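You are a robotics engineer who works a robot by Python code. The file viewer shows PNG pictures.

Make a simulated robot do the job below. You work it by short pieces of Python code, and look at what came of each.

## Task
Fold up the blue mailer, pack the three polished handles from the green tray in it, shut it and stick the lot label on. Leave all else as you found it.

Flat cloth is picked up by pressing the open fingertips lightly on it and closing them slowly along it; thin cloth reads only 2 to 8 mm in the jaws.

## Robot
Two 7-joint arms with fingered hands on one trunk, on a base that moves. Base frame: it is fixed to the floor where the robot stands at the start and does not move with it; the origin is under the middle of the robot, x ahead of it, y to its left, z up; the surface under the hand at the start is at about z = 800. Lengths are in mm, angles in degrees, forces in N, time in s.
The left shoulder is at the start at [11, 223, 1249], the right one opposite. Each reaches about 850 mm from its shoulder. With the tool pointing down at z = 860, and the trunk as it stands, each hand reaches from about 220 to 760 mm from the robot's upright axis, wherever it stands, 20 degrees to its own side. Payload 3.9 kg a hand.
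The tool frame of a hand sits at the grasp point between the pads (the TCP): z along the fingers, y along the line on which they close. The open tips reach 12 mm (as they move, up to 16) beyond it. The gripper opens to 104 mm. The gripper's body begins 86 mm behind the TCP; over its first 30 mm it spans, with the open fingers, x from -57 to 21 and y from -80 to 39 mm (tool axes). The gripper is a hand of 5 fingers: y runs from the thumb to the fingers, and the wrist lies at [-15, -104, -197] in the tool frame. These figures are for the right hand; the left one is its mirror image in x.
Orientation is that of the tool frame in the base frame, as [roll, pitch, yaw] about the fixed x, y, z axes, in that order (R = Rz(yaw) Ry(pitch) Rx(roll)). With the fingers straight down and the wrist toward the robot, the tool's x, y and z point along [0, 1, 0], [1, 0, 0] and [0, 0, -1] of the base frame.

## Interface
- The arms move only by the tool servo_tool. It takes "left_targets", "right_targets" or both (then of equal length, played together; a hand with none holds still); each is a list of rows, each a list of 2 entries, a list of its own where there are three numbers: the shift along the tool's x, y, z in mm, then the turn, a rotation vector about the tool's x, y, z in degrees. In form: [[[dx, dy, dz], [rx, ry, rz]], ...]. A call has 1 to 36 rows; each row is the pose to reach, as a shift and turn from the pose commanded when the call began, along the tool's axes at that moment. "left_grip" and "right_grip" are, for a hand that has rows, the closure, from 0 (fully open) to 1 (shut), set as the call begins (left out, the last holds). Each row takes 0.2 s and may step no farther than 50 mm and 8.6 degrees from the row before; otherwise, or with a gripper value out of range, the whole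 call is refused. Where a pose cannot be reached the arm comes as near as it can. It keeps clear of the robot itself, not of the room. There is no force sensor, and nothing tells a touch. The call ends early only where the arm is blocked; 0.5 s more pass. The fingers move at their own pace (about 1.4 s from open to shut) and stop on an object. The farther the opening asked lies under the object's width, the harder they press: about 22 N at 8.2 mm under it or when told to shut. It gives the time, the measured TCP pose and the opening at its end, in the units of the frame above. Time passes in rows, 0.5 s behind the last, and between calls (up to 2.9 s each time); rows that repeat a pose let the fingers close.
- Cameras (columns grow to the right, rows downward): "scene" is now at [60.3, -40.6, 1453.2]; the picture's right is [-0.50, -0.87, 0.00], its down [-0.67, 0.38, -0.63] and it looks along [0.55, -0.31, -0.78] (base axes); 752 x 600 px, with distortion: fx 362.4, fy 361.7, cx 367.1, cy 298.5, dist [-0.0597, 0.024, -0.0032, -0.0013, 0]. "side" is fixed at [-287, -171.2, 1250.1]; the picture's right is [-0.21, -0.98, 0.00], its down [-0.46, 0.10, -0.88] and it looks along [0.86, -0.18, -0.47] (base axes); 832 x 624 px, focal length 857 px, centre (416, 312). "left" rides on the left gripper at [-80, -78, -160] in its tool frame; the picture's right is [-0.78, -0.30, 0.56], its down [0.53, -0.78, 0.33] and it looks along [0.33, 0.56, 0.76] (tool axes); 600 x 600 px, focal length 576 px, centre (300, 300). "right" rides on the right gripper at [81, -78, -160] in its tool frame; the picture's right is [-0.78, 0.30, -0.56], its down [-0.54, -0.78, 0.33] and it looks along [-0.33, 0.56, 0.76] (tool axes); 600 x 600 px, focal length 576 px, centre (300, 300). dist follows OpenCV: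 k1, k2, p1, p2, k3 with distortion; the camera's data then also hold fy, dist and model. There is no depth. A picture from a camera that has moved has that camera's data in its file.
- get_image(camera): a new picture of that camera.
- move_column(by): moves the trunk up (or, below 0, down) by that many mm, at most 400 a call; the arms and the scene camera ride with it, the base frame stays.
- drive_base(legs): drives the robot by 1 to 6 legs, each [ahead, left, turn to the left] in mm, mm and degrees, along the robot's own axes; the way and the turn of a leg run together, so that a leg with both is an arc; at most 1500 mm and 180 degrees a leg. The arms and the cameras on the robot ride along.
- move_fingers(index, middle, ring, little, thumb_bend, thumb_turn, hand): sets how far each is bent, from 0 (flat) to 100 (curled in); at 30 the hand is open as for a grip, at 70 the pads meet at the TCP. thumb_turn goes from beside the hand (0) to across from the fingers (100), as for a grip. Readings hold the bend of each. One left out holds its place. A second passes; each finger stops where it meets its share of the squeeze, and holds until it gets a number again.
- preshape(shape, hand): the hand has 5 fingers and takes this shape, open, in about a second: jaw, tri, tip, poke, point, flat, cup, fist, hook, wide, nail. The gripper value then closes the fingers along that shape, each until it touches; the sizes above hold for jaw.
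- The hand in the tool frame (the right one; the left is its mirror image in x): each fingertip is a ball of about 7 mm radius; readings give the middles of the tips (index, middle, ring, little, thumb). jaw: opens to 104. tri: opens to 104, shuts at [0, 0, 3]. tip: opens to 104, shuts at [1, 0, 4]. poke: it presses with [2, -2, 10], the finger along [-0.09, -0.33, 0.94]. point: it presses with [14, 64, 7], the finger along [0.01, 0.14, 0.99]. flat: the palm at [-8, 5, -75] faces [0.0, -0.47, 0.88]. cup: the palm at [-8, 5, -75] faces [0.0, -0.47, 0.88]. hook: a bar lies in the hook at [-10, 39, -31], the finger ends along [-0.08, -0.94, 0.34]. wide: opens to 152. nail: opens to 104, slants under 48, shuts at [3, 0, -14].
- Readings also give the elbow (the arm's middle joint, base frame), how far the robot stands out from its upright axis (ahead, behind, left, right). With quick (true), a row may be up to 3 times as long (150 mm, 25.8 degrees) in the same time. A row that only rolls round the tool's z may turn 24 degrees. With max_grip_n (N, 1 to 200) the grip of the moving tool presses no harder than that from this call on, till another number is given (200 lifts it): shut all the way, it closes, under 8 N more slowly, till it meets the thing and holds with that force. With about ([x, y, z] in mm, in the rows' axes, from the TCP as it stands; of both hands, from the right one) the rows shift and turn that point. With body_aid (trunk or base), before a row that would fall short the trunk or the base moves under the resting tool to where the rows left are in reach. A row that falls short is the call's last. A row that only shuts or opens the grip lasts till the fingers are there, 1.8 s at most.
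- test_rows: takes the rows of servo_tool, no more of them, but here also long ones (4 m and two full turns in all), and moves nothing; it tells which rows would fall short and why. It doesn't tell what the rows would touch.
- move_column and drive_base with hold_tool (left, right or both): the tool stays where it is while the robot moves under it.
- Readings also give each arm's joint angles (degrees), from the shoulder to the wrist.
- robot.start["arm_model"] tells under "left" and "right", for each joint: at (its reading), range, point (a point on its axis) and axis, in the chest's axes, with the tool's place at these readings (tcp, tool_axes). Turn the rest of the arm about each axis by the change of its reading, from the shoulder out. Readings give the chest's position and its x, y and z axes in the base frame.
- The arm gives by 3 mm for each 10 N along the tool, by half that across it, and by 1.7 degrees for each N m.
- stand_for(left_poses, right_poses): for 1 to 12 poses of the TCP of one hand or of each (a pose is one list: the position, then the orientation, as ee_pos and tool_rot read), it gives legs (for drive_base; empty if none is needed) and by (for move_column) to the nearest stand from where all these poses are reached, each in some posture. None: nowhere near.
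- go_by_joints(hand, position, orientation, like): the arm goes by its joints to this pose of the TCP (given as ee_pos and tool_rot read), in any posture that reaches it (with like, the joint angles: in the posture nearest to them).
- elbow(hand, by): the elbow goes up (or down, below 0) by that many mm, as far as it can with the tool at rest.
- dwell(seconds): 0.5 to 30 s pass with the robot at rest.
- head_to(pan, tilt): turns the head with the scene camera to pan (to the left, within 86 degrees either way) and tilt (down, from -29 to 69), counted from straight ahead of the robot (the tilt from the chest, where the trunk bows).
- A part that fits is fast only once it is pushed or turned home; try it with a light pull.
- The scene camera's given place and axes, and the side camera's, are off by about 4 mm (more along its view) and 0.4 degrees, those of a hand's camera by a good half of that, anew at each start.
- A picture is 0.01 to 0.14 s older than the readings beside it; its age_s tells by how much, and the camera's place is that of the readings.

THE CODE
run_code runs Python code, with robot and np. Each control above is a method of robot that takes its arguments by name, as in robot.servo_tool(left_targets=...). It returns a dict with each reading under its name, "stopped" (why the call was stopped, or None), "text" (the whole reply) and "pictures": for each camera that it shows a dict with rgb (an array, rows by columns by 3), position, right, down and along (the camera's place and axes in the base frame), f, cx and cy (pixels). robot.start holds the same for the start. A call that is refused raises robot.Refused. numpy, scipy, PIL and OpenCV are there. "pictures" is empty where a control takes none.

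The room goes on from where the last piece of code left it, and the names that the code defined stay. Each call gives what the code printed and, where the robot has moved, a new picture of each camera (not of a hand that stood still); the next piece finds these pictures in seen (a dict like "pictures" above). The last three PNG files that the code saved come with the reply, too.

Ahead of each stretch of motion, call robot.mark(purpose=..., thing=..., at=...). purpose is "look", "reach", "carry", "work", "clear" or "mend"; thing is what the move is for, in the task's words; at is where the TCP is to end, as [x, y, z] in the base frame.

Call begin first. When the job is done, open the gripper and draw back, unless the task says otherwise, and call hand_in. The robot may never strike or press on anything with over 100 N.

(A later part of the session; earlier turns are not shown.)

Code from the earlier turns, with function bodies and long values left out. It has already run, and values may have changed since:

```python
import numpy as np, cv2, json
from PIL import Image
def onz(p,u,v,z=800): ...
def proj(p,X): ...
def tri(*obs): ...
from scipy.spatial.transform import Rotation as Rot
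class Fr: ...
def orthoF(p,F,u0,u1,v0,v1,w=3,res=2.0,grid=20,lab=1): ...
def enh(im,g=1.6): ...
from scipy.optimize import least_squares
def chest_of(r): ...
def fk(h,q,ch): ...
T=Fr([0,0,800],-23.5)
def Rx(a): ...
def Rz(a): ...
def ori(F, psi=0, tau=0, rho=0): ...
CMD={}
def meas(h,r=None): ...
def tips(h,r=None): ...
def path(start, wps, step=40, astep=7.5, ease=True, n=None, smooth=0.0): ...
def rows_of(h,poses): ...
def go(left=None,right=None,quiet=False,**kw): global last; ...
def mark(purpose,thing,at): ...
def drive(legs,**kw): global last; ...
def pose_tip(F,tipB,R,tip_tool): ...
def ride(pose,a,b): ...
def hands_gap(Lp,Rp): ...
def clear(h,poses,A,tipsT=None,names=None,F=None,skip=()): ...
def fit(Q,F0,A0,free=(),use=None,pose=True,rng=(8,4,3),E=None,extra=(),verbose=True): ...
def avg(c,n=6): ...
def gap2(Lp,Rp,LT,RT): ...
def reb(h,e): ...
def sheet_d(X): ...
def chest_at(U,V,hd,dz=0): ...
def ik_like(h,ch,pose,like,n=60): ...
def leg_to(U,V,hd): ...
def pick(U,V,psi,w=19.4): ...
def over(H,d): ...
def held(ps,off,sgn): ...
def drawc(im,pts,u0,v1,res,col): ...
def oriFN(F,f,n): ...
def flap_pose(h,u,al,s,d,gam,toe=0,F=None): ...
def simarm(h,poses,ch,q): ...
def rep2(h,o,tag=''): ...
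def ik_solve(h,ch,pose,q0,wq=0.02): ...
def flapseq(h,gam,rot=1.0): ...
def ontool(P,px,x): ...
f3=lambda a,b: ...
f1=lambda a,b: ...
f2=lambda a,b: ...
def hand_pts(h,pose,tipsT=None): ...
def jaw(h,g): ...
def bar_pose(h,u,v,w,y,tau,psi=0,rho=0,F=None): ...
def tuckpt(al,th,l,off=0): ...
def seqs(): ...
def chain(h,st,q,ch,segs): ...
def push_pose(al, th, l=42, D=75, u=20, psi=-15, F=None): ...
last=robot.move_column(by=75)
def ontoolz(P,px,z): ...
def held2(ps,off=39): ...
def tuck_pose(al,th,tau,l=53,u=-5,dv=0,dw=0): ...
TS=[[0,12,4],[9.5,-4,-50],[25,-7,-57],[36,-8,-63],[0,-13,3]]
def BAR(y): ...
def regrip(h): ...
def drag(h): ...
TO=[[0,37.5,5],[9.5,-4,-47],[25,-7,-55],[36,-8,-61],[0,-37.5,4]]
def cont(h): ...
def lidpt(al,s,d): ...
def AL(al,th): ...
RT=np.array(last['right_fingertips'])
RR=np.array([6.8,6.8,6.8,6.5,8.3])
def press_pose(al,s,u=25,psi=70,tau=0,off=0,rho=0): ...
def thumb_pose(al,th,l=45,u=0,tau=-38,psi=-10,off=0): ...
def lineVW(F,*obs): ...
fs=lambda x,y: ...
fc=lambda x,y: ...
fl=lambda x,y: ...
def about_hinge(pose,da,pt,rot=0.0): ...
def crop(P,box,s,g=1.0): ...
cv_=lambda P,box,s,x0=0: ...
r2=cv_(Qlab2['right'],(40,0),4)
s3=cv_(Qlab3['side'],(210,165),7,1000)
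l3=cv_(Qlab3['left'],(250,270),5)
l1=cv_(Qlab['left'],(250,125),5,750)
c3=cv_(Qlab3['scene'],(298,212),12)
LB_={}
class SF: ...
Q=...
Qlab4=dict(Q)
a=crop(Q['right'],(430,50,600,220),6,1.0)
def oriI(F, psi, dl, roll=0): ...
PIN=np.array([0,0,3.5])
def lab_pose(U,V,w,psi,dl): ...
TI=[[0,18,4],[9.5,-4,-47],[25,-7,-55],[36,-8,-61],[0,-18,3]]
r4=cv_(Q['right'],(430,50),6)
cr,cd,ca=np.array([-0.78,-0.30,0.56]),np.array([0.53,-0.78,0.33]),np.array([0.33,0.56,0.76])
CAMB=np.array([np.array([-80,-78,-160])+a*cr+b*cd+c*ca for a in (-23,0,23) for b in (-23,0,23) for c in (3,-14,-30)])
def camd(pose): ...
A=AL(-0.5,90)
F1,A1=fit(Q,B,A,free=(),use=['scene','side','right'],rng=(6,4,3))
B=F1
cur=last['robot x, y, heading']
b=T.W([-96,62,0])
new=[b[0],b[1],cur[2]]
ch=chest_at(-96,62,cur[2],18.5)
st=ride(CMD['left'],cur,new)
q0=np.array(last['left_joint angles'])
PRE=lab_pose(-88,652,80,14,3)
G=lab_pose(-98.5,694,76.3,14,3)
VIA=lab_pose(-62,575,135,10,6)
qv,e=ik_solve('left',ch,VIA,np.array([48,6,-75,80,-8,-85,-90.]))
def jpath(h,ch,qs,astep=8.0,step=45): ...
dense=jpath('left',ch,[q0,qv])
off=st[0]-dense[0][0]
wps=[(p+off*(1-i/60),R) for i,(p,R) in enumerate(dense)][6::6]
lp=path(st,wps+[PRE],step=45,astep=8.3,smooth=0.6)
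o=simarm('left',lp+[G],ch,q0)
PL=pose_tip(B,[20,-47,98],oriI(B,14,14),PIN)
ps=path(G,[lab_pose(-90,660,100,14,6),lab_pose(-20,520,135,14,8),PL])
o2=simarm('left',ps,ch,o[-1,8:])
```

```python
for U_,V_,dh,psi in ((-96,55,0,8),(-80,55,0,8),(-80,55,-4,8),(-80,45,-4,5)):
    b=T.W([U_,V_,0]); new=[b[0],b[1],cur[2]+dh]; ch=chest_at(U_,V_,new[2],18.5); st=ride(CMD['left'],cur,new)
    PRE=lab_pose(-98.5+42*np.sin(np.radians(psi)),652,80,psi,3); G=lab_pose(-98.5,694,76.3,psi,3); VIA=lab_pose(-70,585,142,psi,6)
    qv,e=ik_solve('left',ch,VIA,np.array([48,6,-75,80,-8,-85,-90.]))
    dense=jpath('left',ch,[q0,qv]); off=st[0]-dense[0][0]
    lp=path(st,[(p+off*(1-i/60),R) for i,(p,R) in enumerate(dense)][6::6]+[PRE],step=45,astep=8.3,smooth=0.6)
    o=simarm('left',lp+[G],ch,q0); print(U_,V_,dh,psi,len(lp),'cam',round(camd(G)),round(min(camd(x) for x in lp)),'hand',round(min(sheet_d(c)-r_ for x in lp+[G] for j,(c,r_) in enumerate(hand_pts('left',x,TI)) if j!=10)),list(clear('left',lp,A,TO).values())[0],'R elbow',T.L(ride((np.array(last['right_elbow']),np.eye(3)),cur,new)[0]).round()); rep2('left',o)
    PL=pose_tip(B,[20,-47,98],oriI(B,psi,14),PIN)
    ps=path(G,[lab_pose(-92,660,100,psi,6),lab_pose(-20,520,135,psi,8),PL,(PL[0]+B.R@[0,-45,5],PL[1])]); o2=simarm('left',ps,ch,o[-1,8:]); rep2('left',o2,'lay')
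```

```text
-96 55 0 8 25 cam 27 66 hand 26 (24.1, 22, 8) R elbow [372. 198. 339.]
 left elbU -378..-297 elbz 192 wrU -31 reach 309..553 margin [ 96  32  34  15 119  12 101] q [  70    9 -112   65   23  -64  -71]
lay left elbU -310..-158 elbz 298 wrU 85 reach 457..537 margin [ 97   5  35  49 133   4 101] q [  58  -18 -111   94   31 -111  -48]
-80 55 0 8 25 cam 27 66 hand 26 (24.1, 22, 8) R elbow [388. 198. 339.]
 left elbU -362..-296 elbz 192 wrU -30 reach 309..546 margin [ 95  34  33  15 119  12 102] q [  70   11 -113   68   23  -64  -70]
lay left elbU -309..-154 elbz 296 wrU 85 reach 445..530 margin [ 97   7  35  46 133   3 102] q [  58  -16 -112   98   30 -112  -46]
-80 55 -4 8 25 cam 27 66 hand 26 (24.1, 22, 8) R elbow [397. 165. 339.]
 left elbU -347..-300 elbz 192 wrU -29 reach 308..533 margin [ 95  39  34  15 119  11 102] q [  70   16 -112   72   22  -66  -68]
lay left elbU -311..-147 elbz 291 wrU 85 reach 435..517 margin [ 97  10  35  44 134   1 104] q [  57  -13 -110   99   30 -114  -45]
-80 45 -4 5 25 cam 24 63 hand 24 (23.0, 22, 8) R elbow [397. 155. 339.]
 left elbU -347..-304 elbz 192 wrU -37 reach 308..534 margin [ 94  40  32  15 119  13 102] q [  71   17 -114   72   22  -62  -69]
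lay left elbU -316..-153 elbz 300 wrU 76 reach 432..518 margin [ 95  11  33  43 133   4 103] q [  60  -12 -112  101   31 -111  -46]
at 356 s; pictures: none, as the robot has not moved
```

```python
for U_,V_,dh,psi in ((-90,42,0,7),(-90,30,0,5)):
    b=T.W([U_,V_,0]); new=[b[0],b[1],cur[2]+dh]; ch=chest_at(U_,V_,new[2],18.5); st=ride(CMD['left'],cur,new)
    PRE=lab_pose(-98.5+42*np.sin(np.radians(psi)),652,80,psi,3); G=lab_pose(-98.5,694,76.3,psi,3); VIA=lab_pose(-72,588,142,psi,6)
    qv,e=ik_solve('left',ch,VIA,np.array([48,6,-75,80,-8,-85,-90.]))
    dense=jpath('left',ch,[q0,qv]); off=st[0]-dense[0][0]
    lp=path(st,[(p+off*(1-i/60),R) for i,(p,R) in enumerate(dense)][6::6]+[PRE],step=45,astep=8.3,smooth=0.6)
    o=simarm('left',lp+[G],ch,q0); rep2('left',o); print(camd(G))
    PL=pose_tip(B,[20,-47,98],oriI(B,psi+0.1,14),PIN)
    ps=path(G,[lab_pose(-92,660,100,psi,6),lab_pose(-20,520,135,psi,8),PL]); o2=simarm('left',ps,ch,o[-1,8:]); rep2('left',o2,'lay')
    ps=path(PL,[(PL[0]+B.R@[0,-25,0],PL[1]),(PL[0]+B.R@[-50,-70,40],oriI(B,-12,20))]); o3=simarm('left',ps,ch,o2[-1,8:]); rep2('left',o3,'away')
    sr=ride(CMD['right'],cur,new)
    RPs=[(B.W([32,42,110]),ori(B,68,0)),(B.W([32,42,86]),ori(B,68,0)),(B.W([32,-45,86]),ori(B,55,0))]
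    chain('right',sr,last['right_joint angles'],ch,[('press',RPs)]); print(gap2([PL],RPs[1],TS,RT),gap2([PL],sr,TS,RT))
```

```text
left elbU -372..-294 elbz 192 wrU -35 reach 309..558 margin [ 94  32  33  15 119  13 100] q [  70    9 -113   63   24  -61  -72]
26.32185922599824
lay left elbU -309..-176 elbz 315 wrU 83 reach 456..542 margin [ 96  10  34  49 132  12 100] q [  62  -13 -111   92   32 -103  -52]
away left elbU -221..-171 elbz 310 wrU 82 reach 339..461 margin [103   9  34  21 131   8 117] q [  67   -4 -113  123   33 -107  -55]
  press  right elbU 358..394 elbz 316 wrU 254 reach 359..484 margin [112  63  72  26  71  56 127] q [ 46  51 -74 118  56 -48   2]
(62, 1, 10) (144, 0, 10)
 left elbU -372..-293 elbz 192 wrU -41 reach 309..563 margin [ 93  32  32  15 119  14  99] q [  71    9 -114   61   25  -57  -73]
24.219776090136378
lay left elbU -310..-181 elbz 323 wrU 77 reach 456..547 margin [ 95  11  33  49 132  14  99] q [  64  -12 -111   93   32 -101  -53]
away left elbU -226..-176 elbz 319 wrU 77 reach 341..459 margin [101  10  34  22 130  10 117] q [  69   -3 -113  122   34 -104  -55]
  press  right elbU 351..391 elbz 316 wrU 253 reach 369..486 margin [113  61  72  28  71  56 126] q [ 47  49 -74 116  57 -48   1]
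(64, 1, 10) (139, 0, 10)
at 356 s; pictures: none, as the robot has not moved
```

```python
psi=7
PRE=lab_pose(-98.5+42*np.sin(np.radians(psi)),652,79,psi,3); G=lab_pose(-98.5,694,76.3,psi,3); VIA=lab_pose(-72,588,142,psi,6)
mark('reach','lot label',G[0])
drive([leg_to(-93,42,cur[2])])
if not last['stopped']:
    reb('left',[1,1,0]); reb('right',[-2,1.5,-2])
    ch=chest_of(last); q0=np.array(last['left_joint angles']); st=CMD['left']
    qv,e=ik_solve('left',ch,VIA,np.array([48,6,-75,80,-8,-85,-90.]))
    dense=jpath('left',ch,[q0,qv]); off=st[0]-dense[0][0]
    lp=path(st,[(p+off*(1-i/60),R) for i,(p,R) in enumerate(dense)][6::6]+[PRE],step=45,astep=8.3,smooth=0.6)
    o=simarm('left',lp+[G],ch,q0); rep2('left',o)
    cl=clear('left',lp,A,TO); cs=min(camd(x) for x in lp); print(cl,cs,hands_gap(lp,[CMD['right']]))
    t=robot.test_rows(left_targets=rows_of('left',lp+[G])); print(t['text'][:100])
    if list(cl.values())[0][0]>15 and cs>25 and t['text'].startswith('every row'):
        r=go(left=lp,left_grip=0.74); print(last['clock'],last['left_fingertips'])
```

```text
drive None [72.9, 69.7, -32.8] T [-93.  39.   0.] [561.0, 311.0, 376.0, 518.0]
 left elbU -377..-293 elbz 192 wrU -35 reach 309..561 margin [ 94  31  33  15 119  13 100] q [  70    8 -113   62   25  -60  -72]
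{'back': (24.8, 22, 8), 'lid': (24.9, 22, 8), 'topL': (31.7, 22, 7), 'dustL': (31.8, 22, 8), 'outL': (31.9, 22, 7)} 64.53385943266919 (118, 'row', 14, (9, 7))
every row is in reach
left fingertips at the last pose, as now bent (base frame): [[674.0, -188.0, 8
left B [-126.3  228.2   77.9] err [ 2.3 -0.6 -1.3] aerr 0.2 gap 26.8 q [71.1, 10.6, -113.8, 73.6, 22.3, -68.5, -67.4] elbowT [-304.  392.  351.]
364.1 [[0.5, 20.1, 4.6], [9.1, -3.7, -46.2], [25.0, -7.3, -54.5], [36.4, -7.4, -61.8], [0.7, -20.8, 3.2]]
at 364 s; pictures: scene, right, left, side
```

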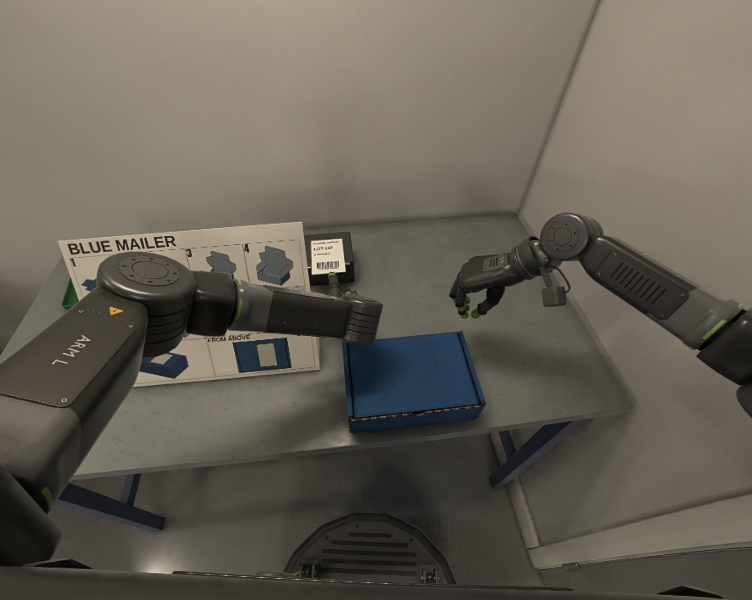

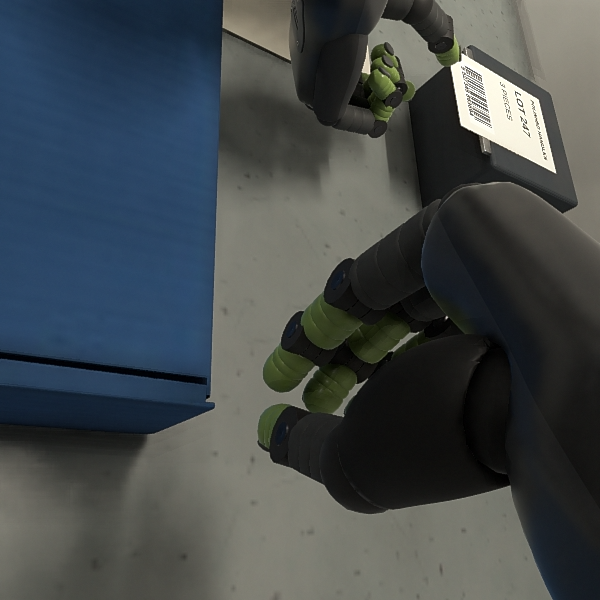

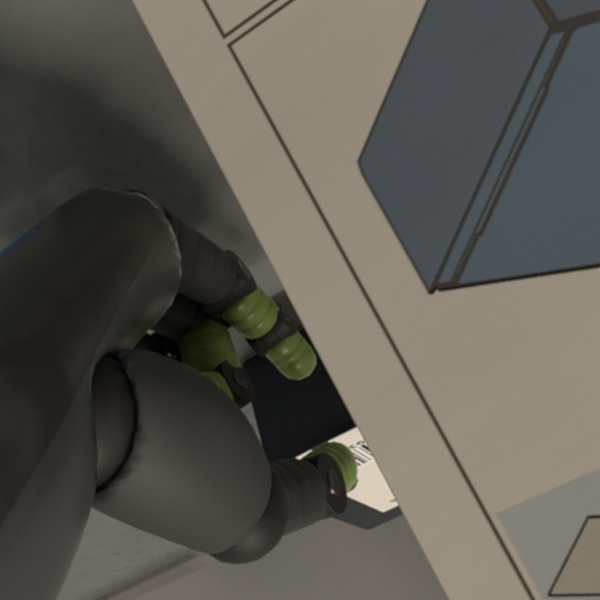

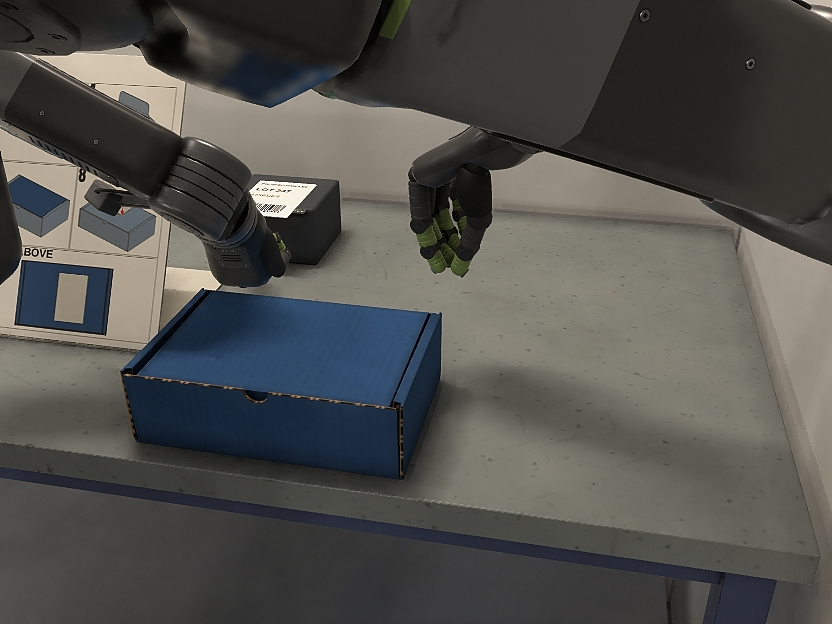

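```python
Q=dict(scene=avg('scene',4),right=avg('right',4),left=avg('left',2),side=avg('side',3))
LC4=np.array([T.W([u,v,76.3-1.6]) for u,v in ((-136.8,683.2),(-60.3,681.8),(-58.3,796.8),(-134.8,798.2))])
def drawlab(P,box,s,C,hs=('left',),g=1.2):
    im=crop(P,box,s,g); f=lambda X:((proj(P,X)-np.array(box[:2])+0.5)*s-0.5)
    cv2.polylines(im,[(f(C)*16).astype(np.int32)],True,(255,40,40),1,cv2.LINE_AA,4)
    for h in hs:
        for i in (0,4):
            X=tips(h)[i]; rr=(8.3 if i==4 else 6.8)*P['f']/((X-P['position'])@P['along'])*s
            cv2.circle(im,tuple(int(round(x)) for x in f(X)),int(rr),(255,0,255),1,cv2.LINE_AA)
    return im
Image.fromarray(np.hstack([drawlab(Q['right'],(350,10,570,190),4,LC4),drawlab(Q['scene'],(295,225,365,297),10,LC4)])).save('a.png')
ch=chest_of(last); q=ik_like('left',ch,G,last['left_joint angles']); pts=fk('left',q,ch)[2]
print('forearm-sheet',min(sheet_d(pts[3]+(pts[5]-pts[3])*t) for t in np.linspace(0,1,12))-55,'cam',camd(G),camd(meas('left')))
print(T.L(tips('left')[[0,4]])+[0,0,1.6])
```

```text
forearm-sheet 46.07829493796682 cam 26.32185922599824 64.26104209975102
[[-90.61650358 651.4204242   57.57980867]
 [-90.44336721 652.26070731  98.49525744]]
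at 364 s; pictures: a.png
```

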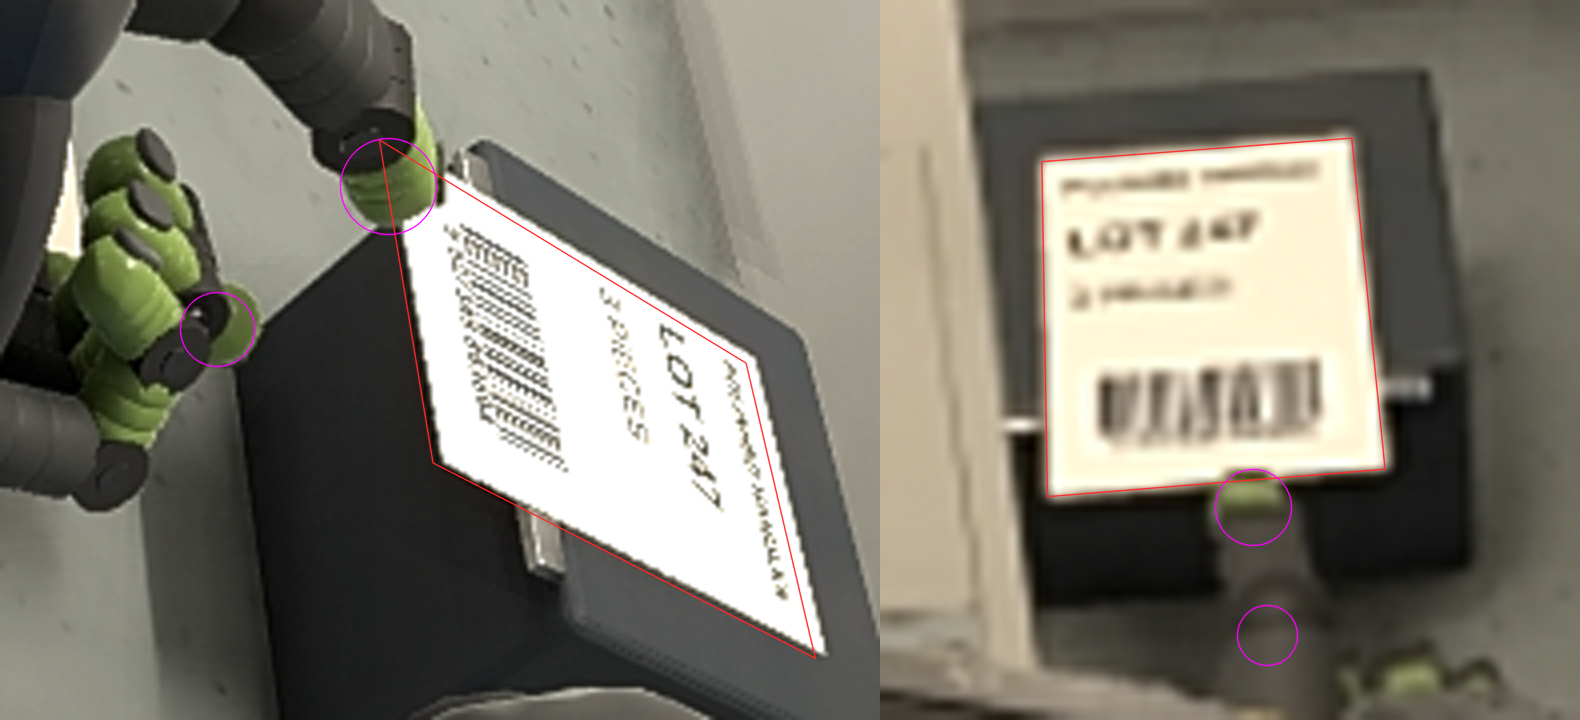

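```python
G=lab_pose(-101,694.5,77.0,psi,3)
ps=path(CMD['left'],[G],n=4)
mark('reach','lot label',G[0])
r=go(left=ps)
print(T.L(tips('left')[[0,4]])+[0,0,1.6])
r=go(left=[G]*3,left_grip=1.0,max_grip_n=15,quiet=True)
print(last['left_finger_gap'],last['left_fingertips'],last['clock'],T.L(tips('left')[[0,4]])+[0,0,1.6])
Q=dict(scene=avg('scene',3),right=avg('right',3))
Image.fromarray(np.hstack([drawlab(Q['right'],(380,10,600,190),4,LC4),drawlab(Q['scene'],(295,225,365,297),10,LC4)])).save('a.png')
```

```text
left B [-133.7  270.9   77.3] err [ 3.3 -0.3  0.1] aerr 0.2 gap 26.8 q [70.9, 9.1, -112.6, 63.4, 24.5, -61.0, -72.4] elbowT [-294.  392.  349.]
[[-97.24061653 694.26669151  56.98595923]
 [-97.05902224 695.0360644   97.90276615]]
0.1 [[-1.8, 2.8, 3.2], [9.1, -3.6, -52.5], [25.8, -7.1, -59.7], [35.6, -6.8, -65.2], [-0.8, -8.1, 2.5]] 367.3 [[-99.95722229 693.71668104  74.33636224]
 [-98.94903255 693.70741075  85.25805934]]
at 367 s; pictures: scene, left, side, a.png
```

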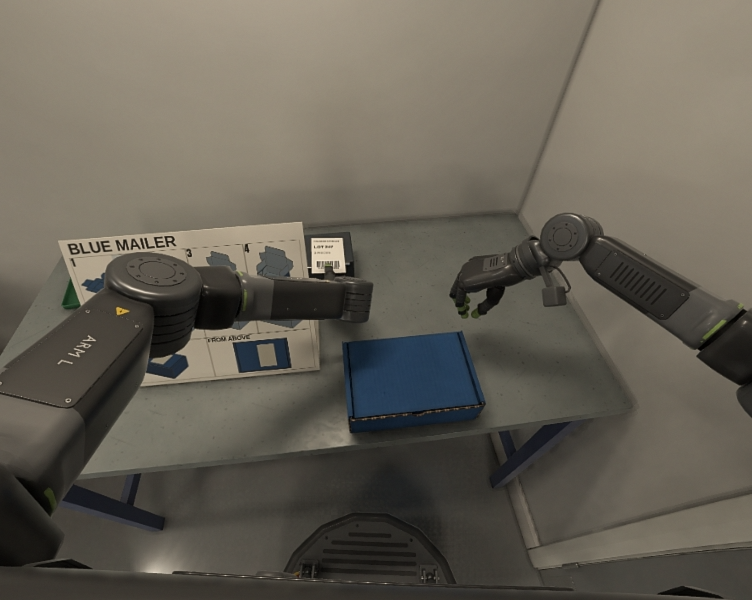

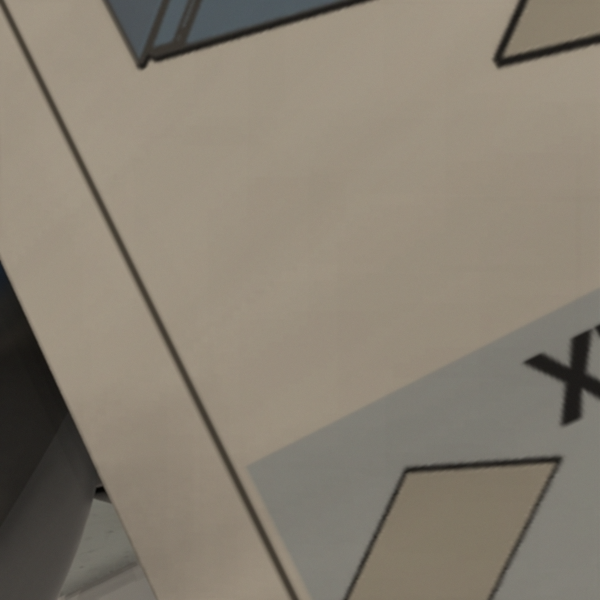

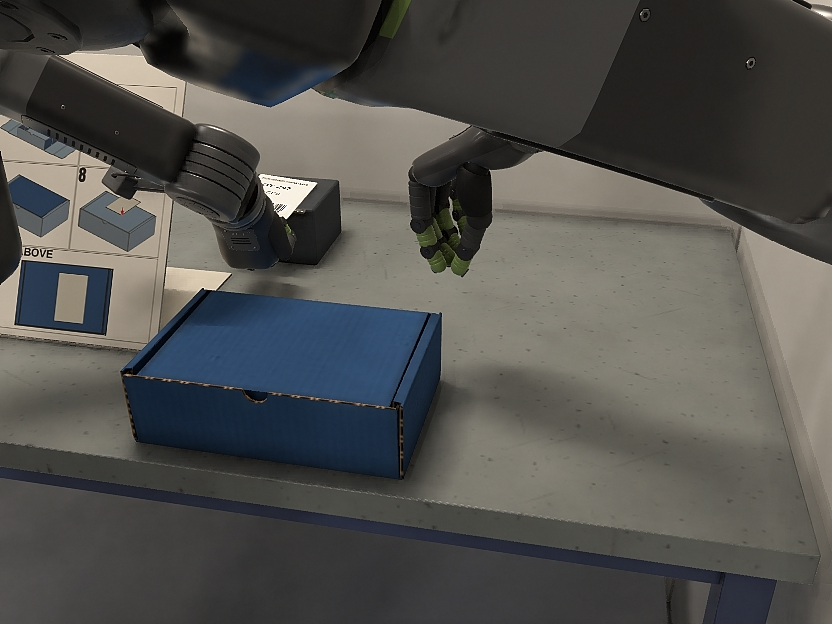

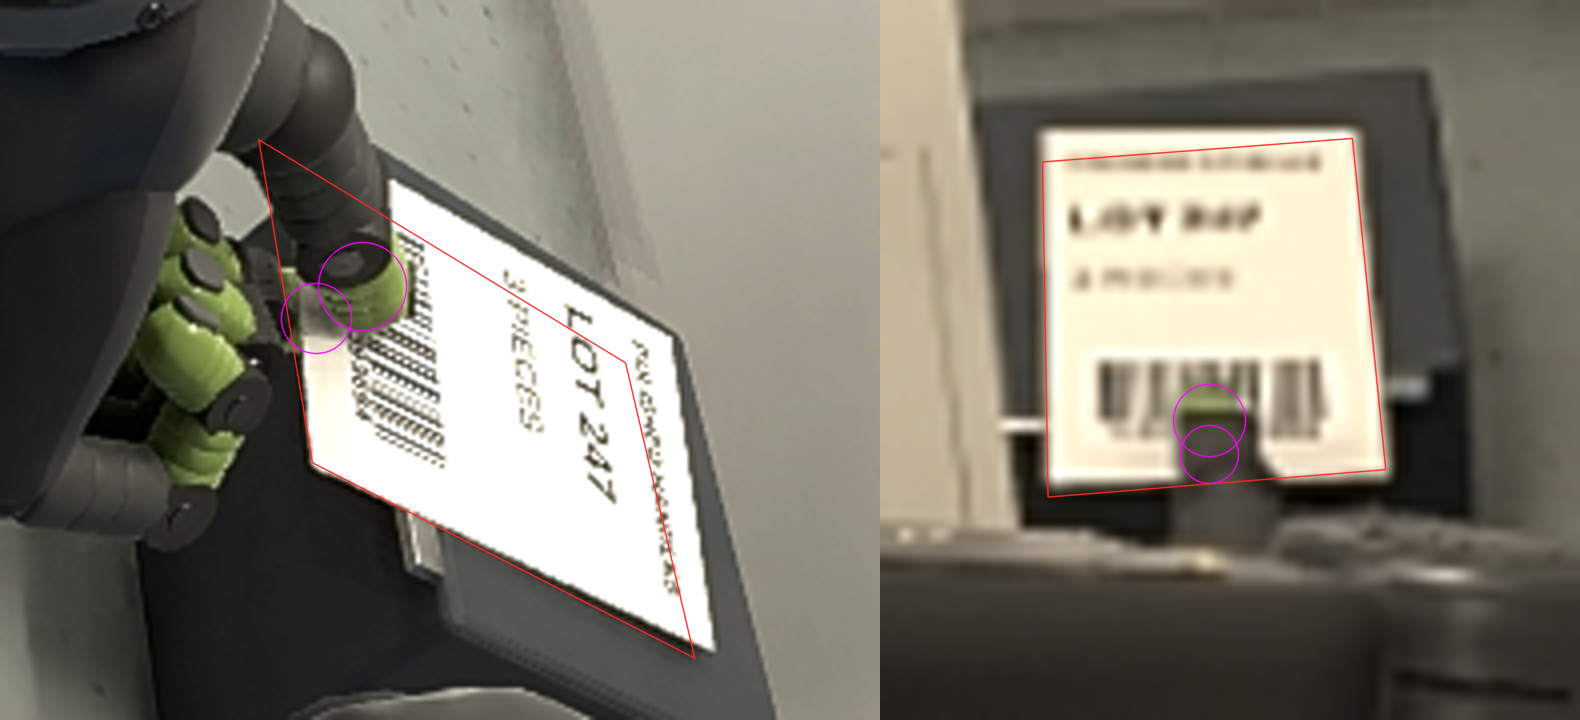

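```python
HOV=pose_tip(B,[20,-47,112],oriI(B,psi,8),PIN)
ps=[lab_pose(-100.5,693,81,psi,3),lab_pose(-98,688,90,psi,3)]
ps+=path(ps[-1],[lab_pose(-80,650,116,psi,4),lab_pose(-25,530,142,psi,6),(HOV[0]+B.R@[-8,20,22],HOV[1]),HOV],step=32,smooth=0.8)
LT=np.array([(G[1].T@(x-G[0])) for x in LC4])
print(len(ps),'label-sheet',min(sheet_d(p+R@x) for p,R in ps for x in LT),'cam',min(camd(x) for x in ps),clear('left',ps,A),hands_gap(ps,[CMD['right']]))
print('label-right hand',min(np.linalg.norm(p+R@x-c)-r_ for p,R in ps for x in LT for c,r_ in hand_pts('right',CMD['right'])))
o=simarm('left',ps,chest_of(last),last['left_joint angles']); rep2('left',o)
cl=clear('left',ps,A)
if list(cl.values())[0][0]>6:
    mark('carry','lot label',B.W([20,-47,98]))
    r=go(left=ps); print(last['left_finger_gap'],last['left_fingertips'],last['clock'])
```

```text
15 label-sheet 54.31156277080999 cam 29.435746999318116 {'front': (16.3, 14, 15), 'lid': (18.8, 14, 15), 'tuck': (19.5, 14, 15), 'back': (22.9, 5, 8), 'dustL': (33.6, 5, 7)} (101, 'row', 7, (3, 7))
label-right hand 58.63665601316826
 left elbU -305..-168 elbz 315 wrU 84 reach 452..555 margin [ 95   8  35  48 134   8 100] q [  63  -15 -112   92   29 -107  -51]
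left B [ 22.6 -51.7 112.9] err [ 2.2 -1.3  0.4] aerr 0.3 gap 0.1 q [47.0, -10.3, -98.5, 92.3, 6.7, -112.5, -69.0] elbowT [-198.  300.  242.]
0.1 [[-2.4, 1.9, 4.1], [8.9, -3.0, -57.9], [24.9, -3.8, -65.5], [37.1, -5.0, -69.8], [0.6, -7.2, 1.8]] 370.8
at 371 s; pictures: scene, left, side
```

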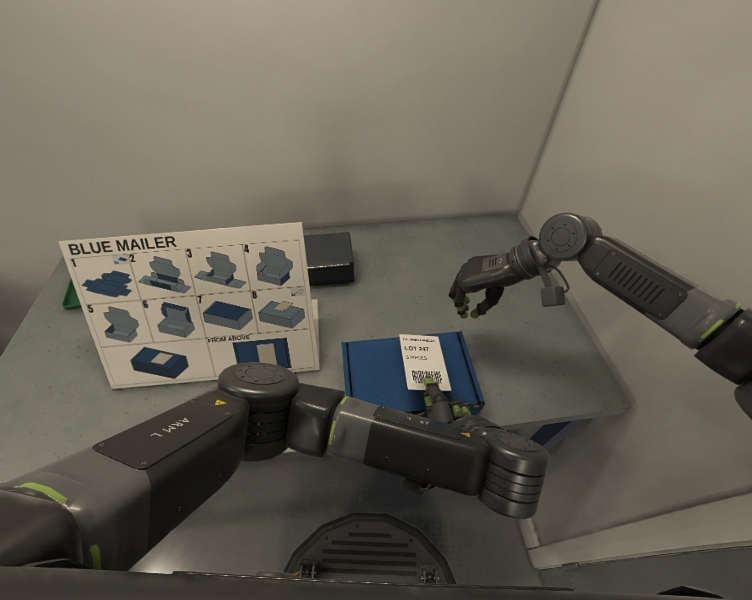

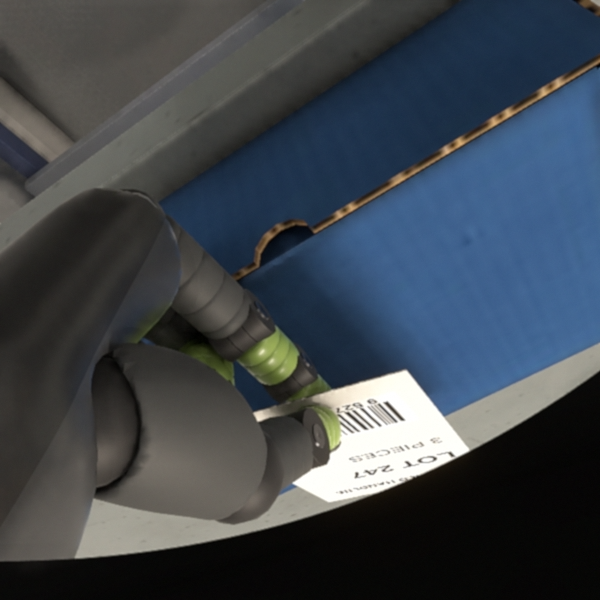

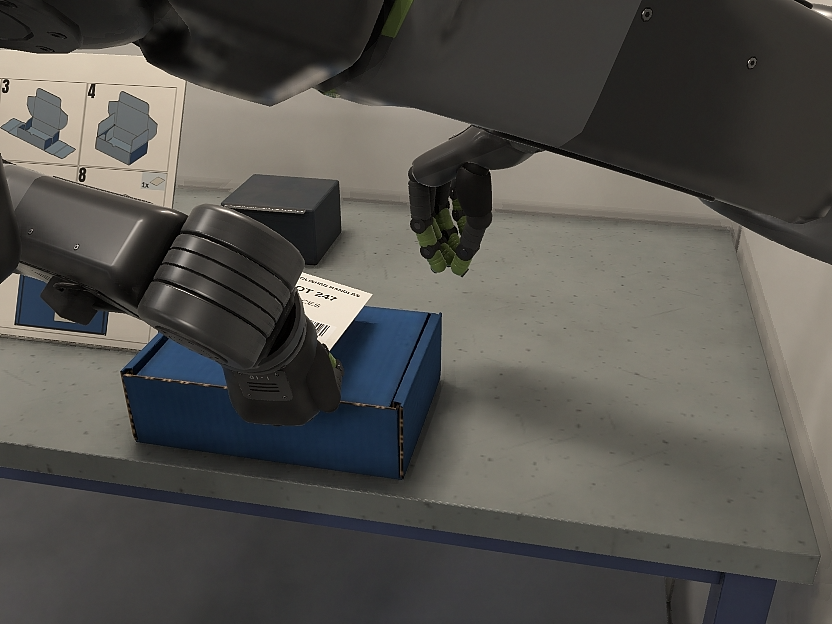

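```python
Q=dict(scene=avg('scene',5),right=avg('right',3),left=avg('left',3),side=avg('side',4))
a=crop(Q['scene'],(335,320,495,440),6,1.0); b=crop(Q['side'],(270,255,390,375),6,1.0)
Image.fromarray(np.hstack([a,b])).save('a.png')
Image.fromarray(np.hstack([crop(Q['left'],(240,340,490,520),4,1.0),crop(Q['right'],(0,0,300,240),3,1.0)])).save('b.png')
```

```text
at 371 s; pictures: a.png, b.png
```

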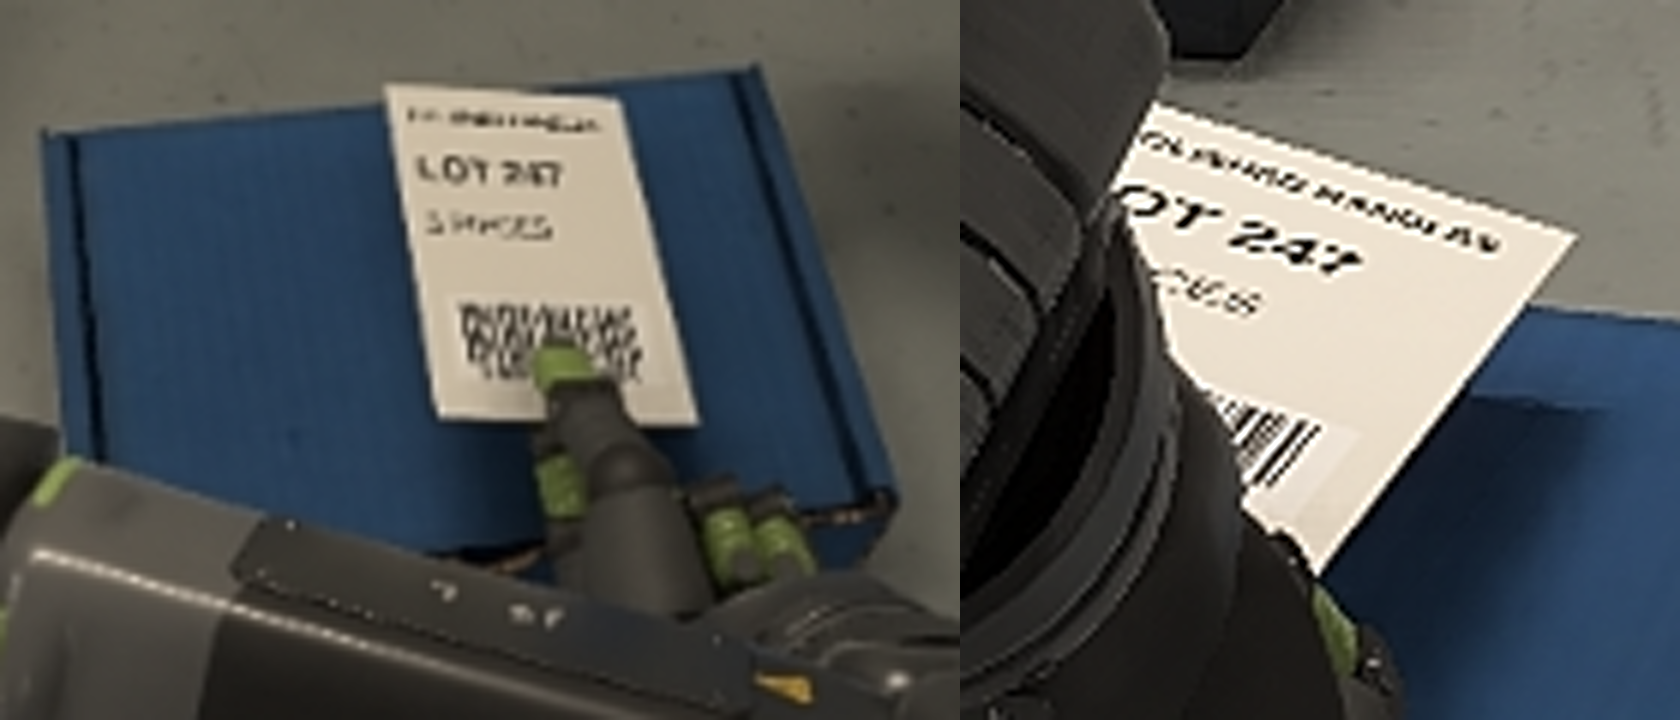

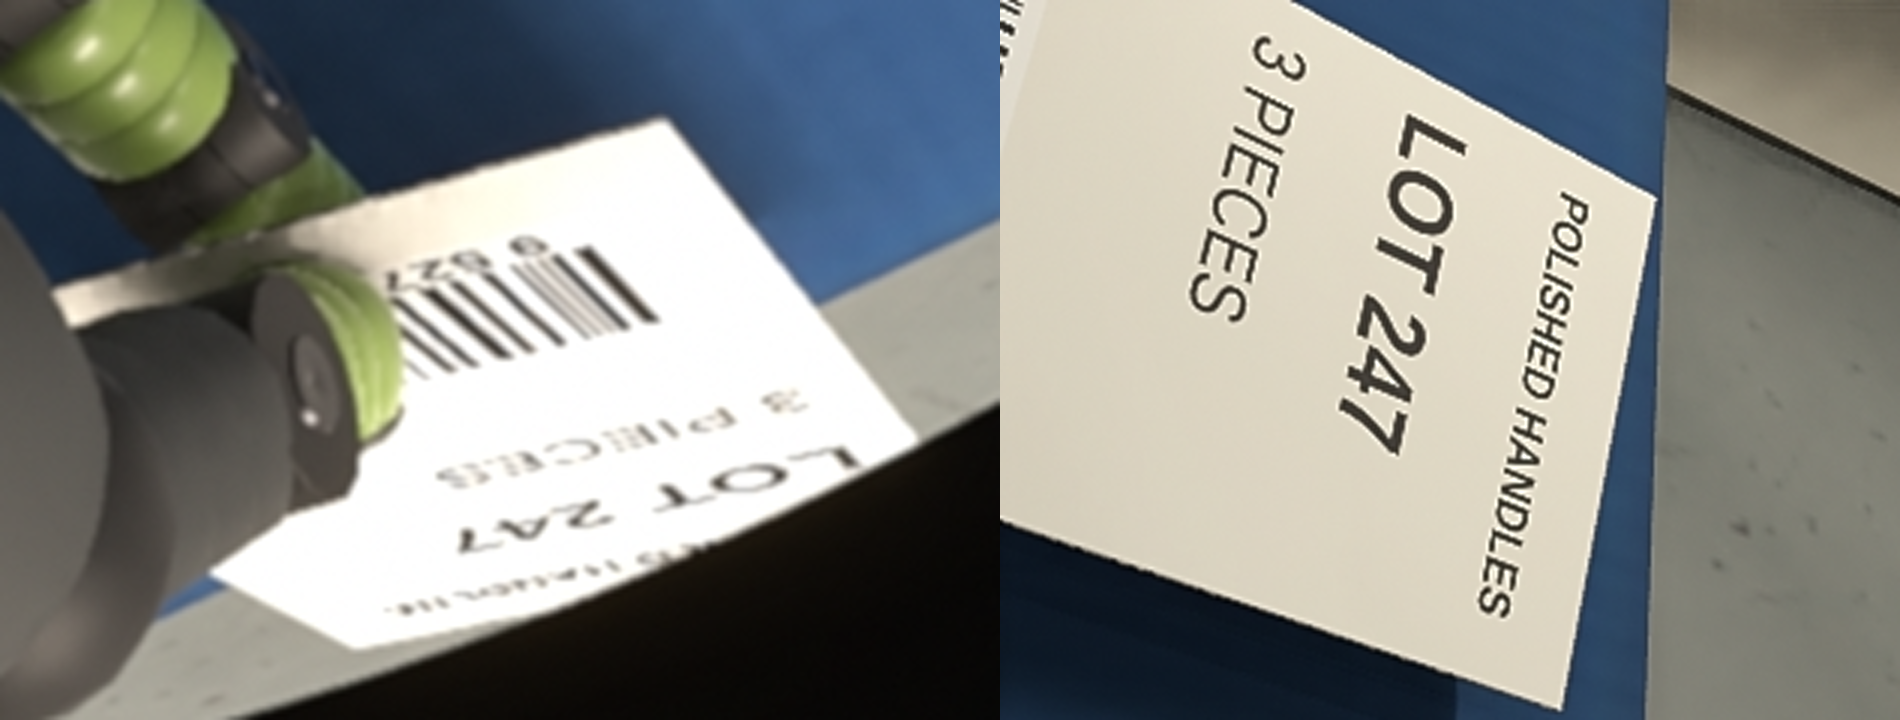

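```python
sc=cv_(Q['scene'],(335,320),6); sd_=cv_(Q['side'],(270,255),6,960); lf=cv_(Q['left'],(240,340),4); rt=cv_(Q['right'],(0,0),3,1000)
LW,LL=76.4,115.0
CORN=dict(FL=[-LW/2,-LL/2,0],FR=[LW/2,-LL/2,0],BR=[LW/2,LL/2,0],BL=[-LW/2,LL/2,0])
def fitlab(obs,x0):
    def pose(x): return B.W(x[:3]),B.R@Rot.from_euler('xyz',x[3:],degrees=True).as_matrix()
    def res(x):
        p,R=pose(x); r=[]
        for k,(P,u,v) in obs:
            X=p+R@CORN[k]; z=(X-P['position'])@P['along']; r+=list((proj(P,X)-[u,v])*z/P['f'])
        return np.array(r)
    s=least_squares(res,x0); print('label centre, pitch(far up), roll(right down), yaw',s.x.round(1),'res mm',s.fun.round(1)); return pose(s.x)
obs=[('BL',sc(385,84)),('BR',sc(619,98)),('FR',sc(700,426)),('FL',sc(439,420)),('BR',sd_(1581,235)),('FL',lf(667,115)),('BR',lf(357,650)),('BL',rt(1657,200)),('BR',rt(1561,711))]
Lp_,LR_=fitlab(obs,np.array([20,0,115,5,10,0.]))
print({k:B.L(Lp_+LR_@c).round(1).tolist() for k,c in CORN.items()})
p,R=meas('left'); print('pinch in label',(LR_.T@(tips('left')[[0,4]].mean(0)-Lp_)).round(1))
for n,o_ in dict(backL=sc(41,130),backR=sc(763,63),frontR=sc(899,492),lidBL=sc(78,137),lidBR=sc(724,72)).items(): print(n,B.L(onz(*o_,B.W([0,0,75])[2])).round(1))
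for use in (['scene'],['side'],['left'],['right'],['scene','side','left','right']): fit(Q,B,A,free=(),use=use,rng=(6,4,3))
```

```text
label centre, pitch(far up), roll(right down), yaw [ 25.6  -4.7 110.8  -2.5  11.4  -2.9] res mm [ 0.  -0.5 -0.2 -0.3 -0.8 -0.3 -0.5 -0.6 -0.5 -0.1 -1.2  0.2 -0.1  0.4
 -0.9 -0.1 -0.7  0.4]
{'FL': [-14.2, -60.2, 120.7], 'FR': [60.6, -64.0, 105.7], 'BR': [65.4, 50.8, 100.8], 'BL': [-9.4, 54.6, 115.8]}
pinch in label [ -2.9 -44.1   1.9]
backL [-116.4   75.9   75. ]
backR [124.6  75.2  75. ]
frontR [123.  -78.2  75. ]
lidBL [-104.6   71.9   75. ]
lidBR [110.6  73.1  75. ]
shift [ 8.6   1.22 -1.41] {} {'scene': 27} med 0.66
shift [-1.27  0.49 -0.07] {} {'side': 34} med 0.39
shift [-4.25 -1.32 -0.4 ] {} {'left': 13} med 0.59
numpy/_core/fromnumeric.py:3860: RuntimeWarning: Mean of empty slice.
  return _methods._mean(a, axis=axis, dtype=dtype,
numpy/_core/_methods.py:144: RuntimeWarning: invalid value encountered in scalar divide
  ret = ret.dtype.type(ret / rcount)
shift [0. 0. 0.] {} {'right': 0} med nan
shift [-3.51 -0.83  0.06] {} {'scene': 23, 'side': 37, 'left': 14, 'right': 2} med 1.57
at 371 s; pictures: none, as the robot has not moved
```

```python
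im1=orthoF(Qlab4['scene'],B,-135,135,-95,95,w=74,res=3.5,grid=20)
im2=orthoF(Qlab4['side'],B,-135,135,-95,95,w=74,res=3.5,grid=20)
Image.fromarray(np.hstack([enh(im1,1.6),enh(im2,1.6)])).save('a.png')
im3=orthoF(Q['left'],B,-135,135,-95,95,w=73,res=3.5,grid=20)
im4=orthoF(Qlab4['right'],B,-135,135,-95,95,w=74,res=3.5,grid=20)
Image.fromarray(np.hstack([enh(im3,1.3),enh(im4,1.3)])).save('b.png')
```

```text
at 371 s; pictures: a.png, b.png
```

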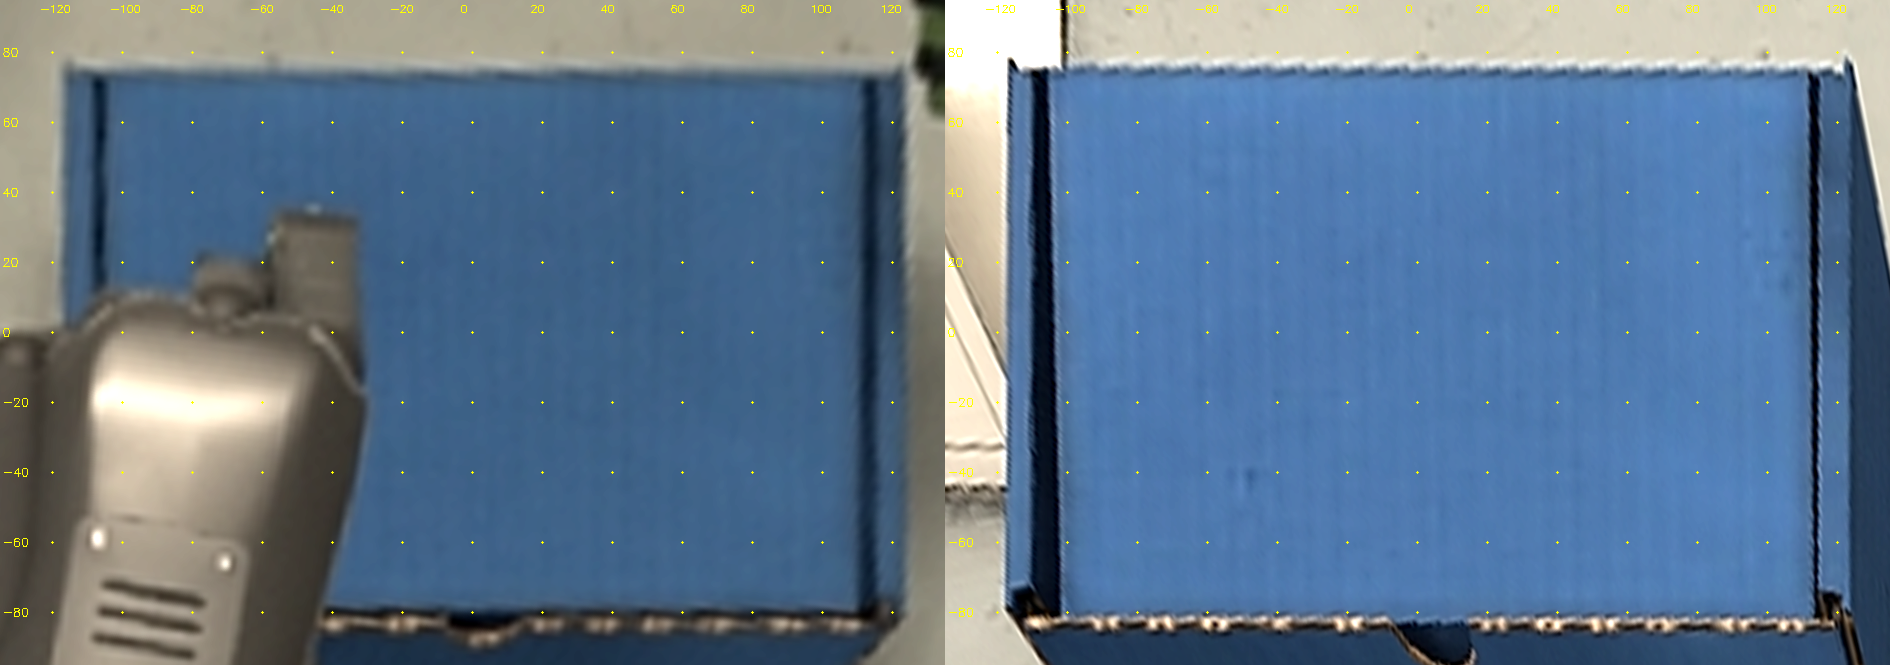

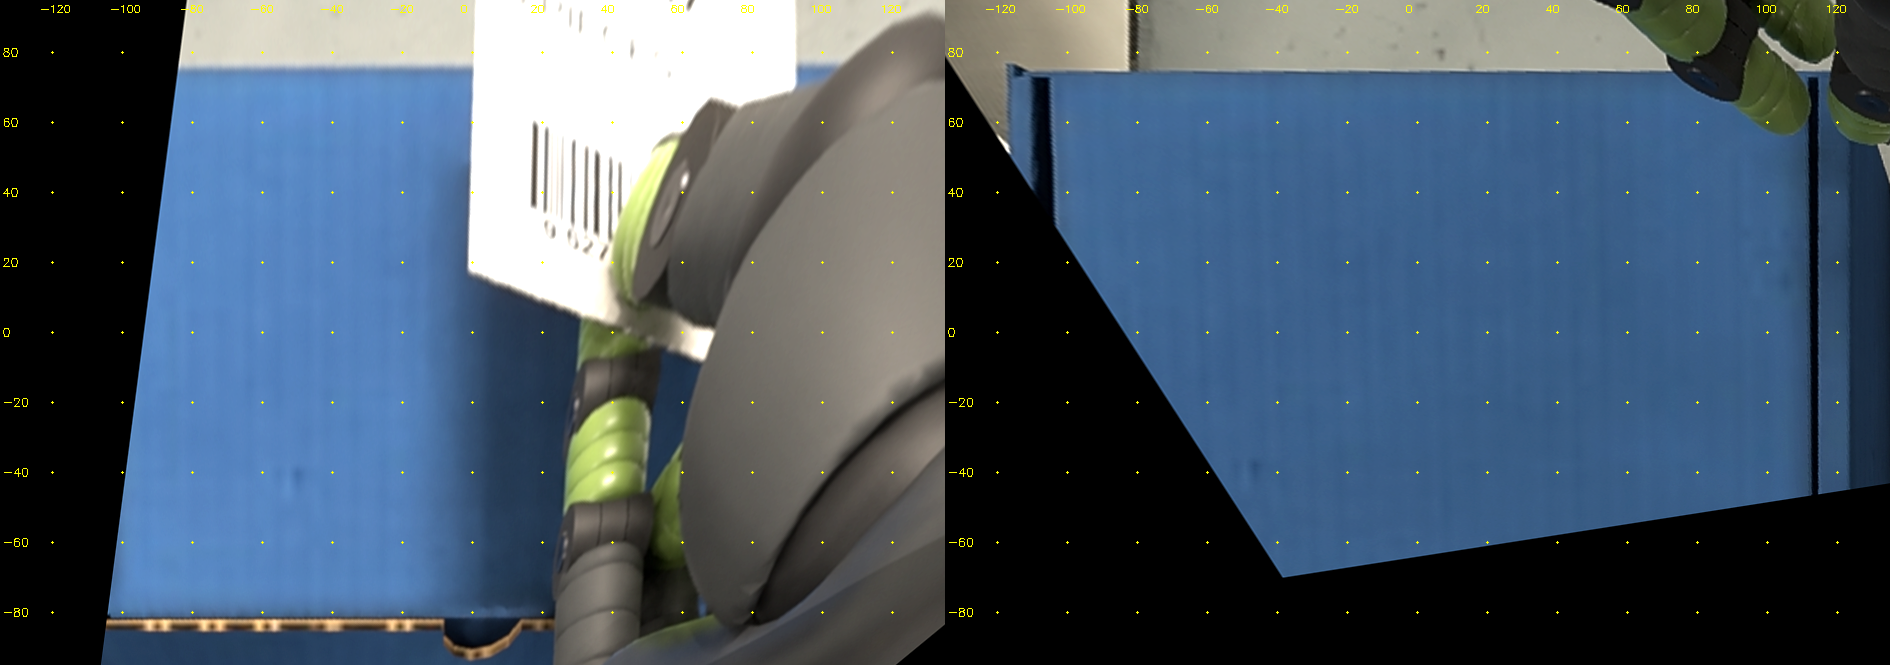

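```python
Bl=Fr(B.W([3.5,-2.2,0]),B.hd-0.1)      # lid centre
TGT=np.array([20.5,-0.8]); WL=74.3
def lab_target(t,lift=0):
    R=Bl.R@Rx(-t); far=Bl.W([TGT[0],TGT[1]+LL/2,WL+lift]); return far-R@[0,LL/2,0],R
def hand_for(lab,cur_lab,cmd):
    M=lab[1]@cur_lab[1].T; return (lab[0]+M@(cmd[0]-cur_lab[0]),M@cmd[1])
Abox=dict(A,lid=91.5,back=90,front=85,tuck=88); Bb=Fr(B.W([3.5,-1.5,0]),B.hd-0.1)
TC=last['left_fingertips']; TOP=[[0,11.5,4]]+TC[1:4]+[[0,-12.5,3]]
for t in (11,12.5,14):
    HL=hand_for(lab_target(t,0.5),(Lp_,LR_),CMD['left'])
    ps=path(CMD['left'],[HL],step=12,astep=4); o=simarm('left',ps,chest_of(last),last['left_joint angles']); rep2('left',o,str(t))
    print(Bl.L(HL[0]).round(1),clear('left',[HL],Abox,TC,F=Bb,names=['lid','front']),clear('left',[HL],Abox,TOP,F=Bb,names=['lid','front']))
RT=np.array(last['right_fingertips']); print(RT.tolist())
def dab(u,v,w,psi=68):
    R=ori(Bl,psi,0); X=RT@R.T; c=(X[0]+X[4])/2; low=min(X[:,2]-RR)
    p=Bl.W([u,v,w]); return (np.r_[p[:2]-c[:2],p[2]-low],R)
PINR=dab(TGT[0],33,79); print(Bl.L(PINR[0]+RT@PINR[1].T).round().tolist(),gap2([HL],PINR,TC,RT))
rp=path(CMD['right'],[dab(TGT[0]+10,38,112),PINR]); rep2('right',simarm('right',rp,chest_of(last),last['right_joint angles']))
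```

```text
11 left elbU -224..-201 elbz 232 wrU 82 reach 453..465 margin [110  13  49  48 155   4 104] q [  44   -6  -92   96    9 -105  -65]
[ 17.3 -45.   93.7] {'front': (3.9, 0, 15), 'lid': (8.1, 0, 15)} {'front': (-0.2, 0, 15), 'lid': (3.4, 0, 19)}
12.5 left elbU -224..-200 elbz 232 wrU 83 reach 452..465 margin [110  13  49  48 153   3 103] q [  44   -6  -90   96   11 -105  -66]
[ 17.3 -44.5  96.3] {'front': (7.5, 0, 15), 'lid': (11.2, 0, 15)} {'front': (3.4, 0, 15), 'lid': (6.0, 0, 19)}
14 left elbU -225..-200 elbz 233 wrU 83 reach 451..465 margin [111  13  49  48 152   3 103] q [  45   -6  -89   96   12 -105  -67]
[ 17.3 -43.9  99. ] {'front': (11.2, 0, 15), 'lid': (14.4, 0, 15)} {'front': (7.0, 0, 15), 'lid': (8.6, 0, 19)}
[[5.3, 7.5, 3.5], [-11.0, 9.0, 4.3], [-28.9, 8.7, -0.2], [-41.5, 10.6, -12.0], [-0.2, -10.6, 3.5]]
[[11.0, 34.0, 87.0], [16.0, 50.0, 86.0], [23.0, 66.0, 91.0], [26.0, 78.0, 103.0], [30.0, 32.0, 87.0]] (35, 1, 10)
 right elbU 355..377 elbz 316 wrU 249 reach 446..486 margin [112  63  74  47  70  55 126] q [ 55  40 -73  97  80 -53 -29]
at 371 s; pictures: none, as the robot has not moved
```

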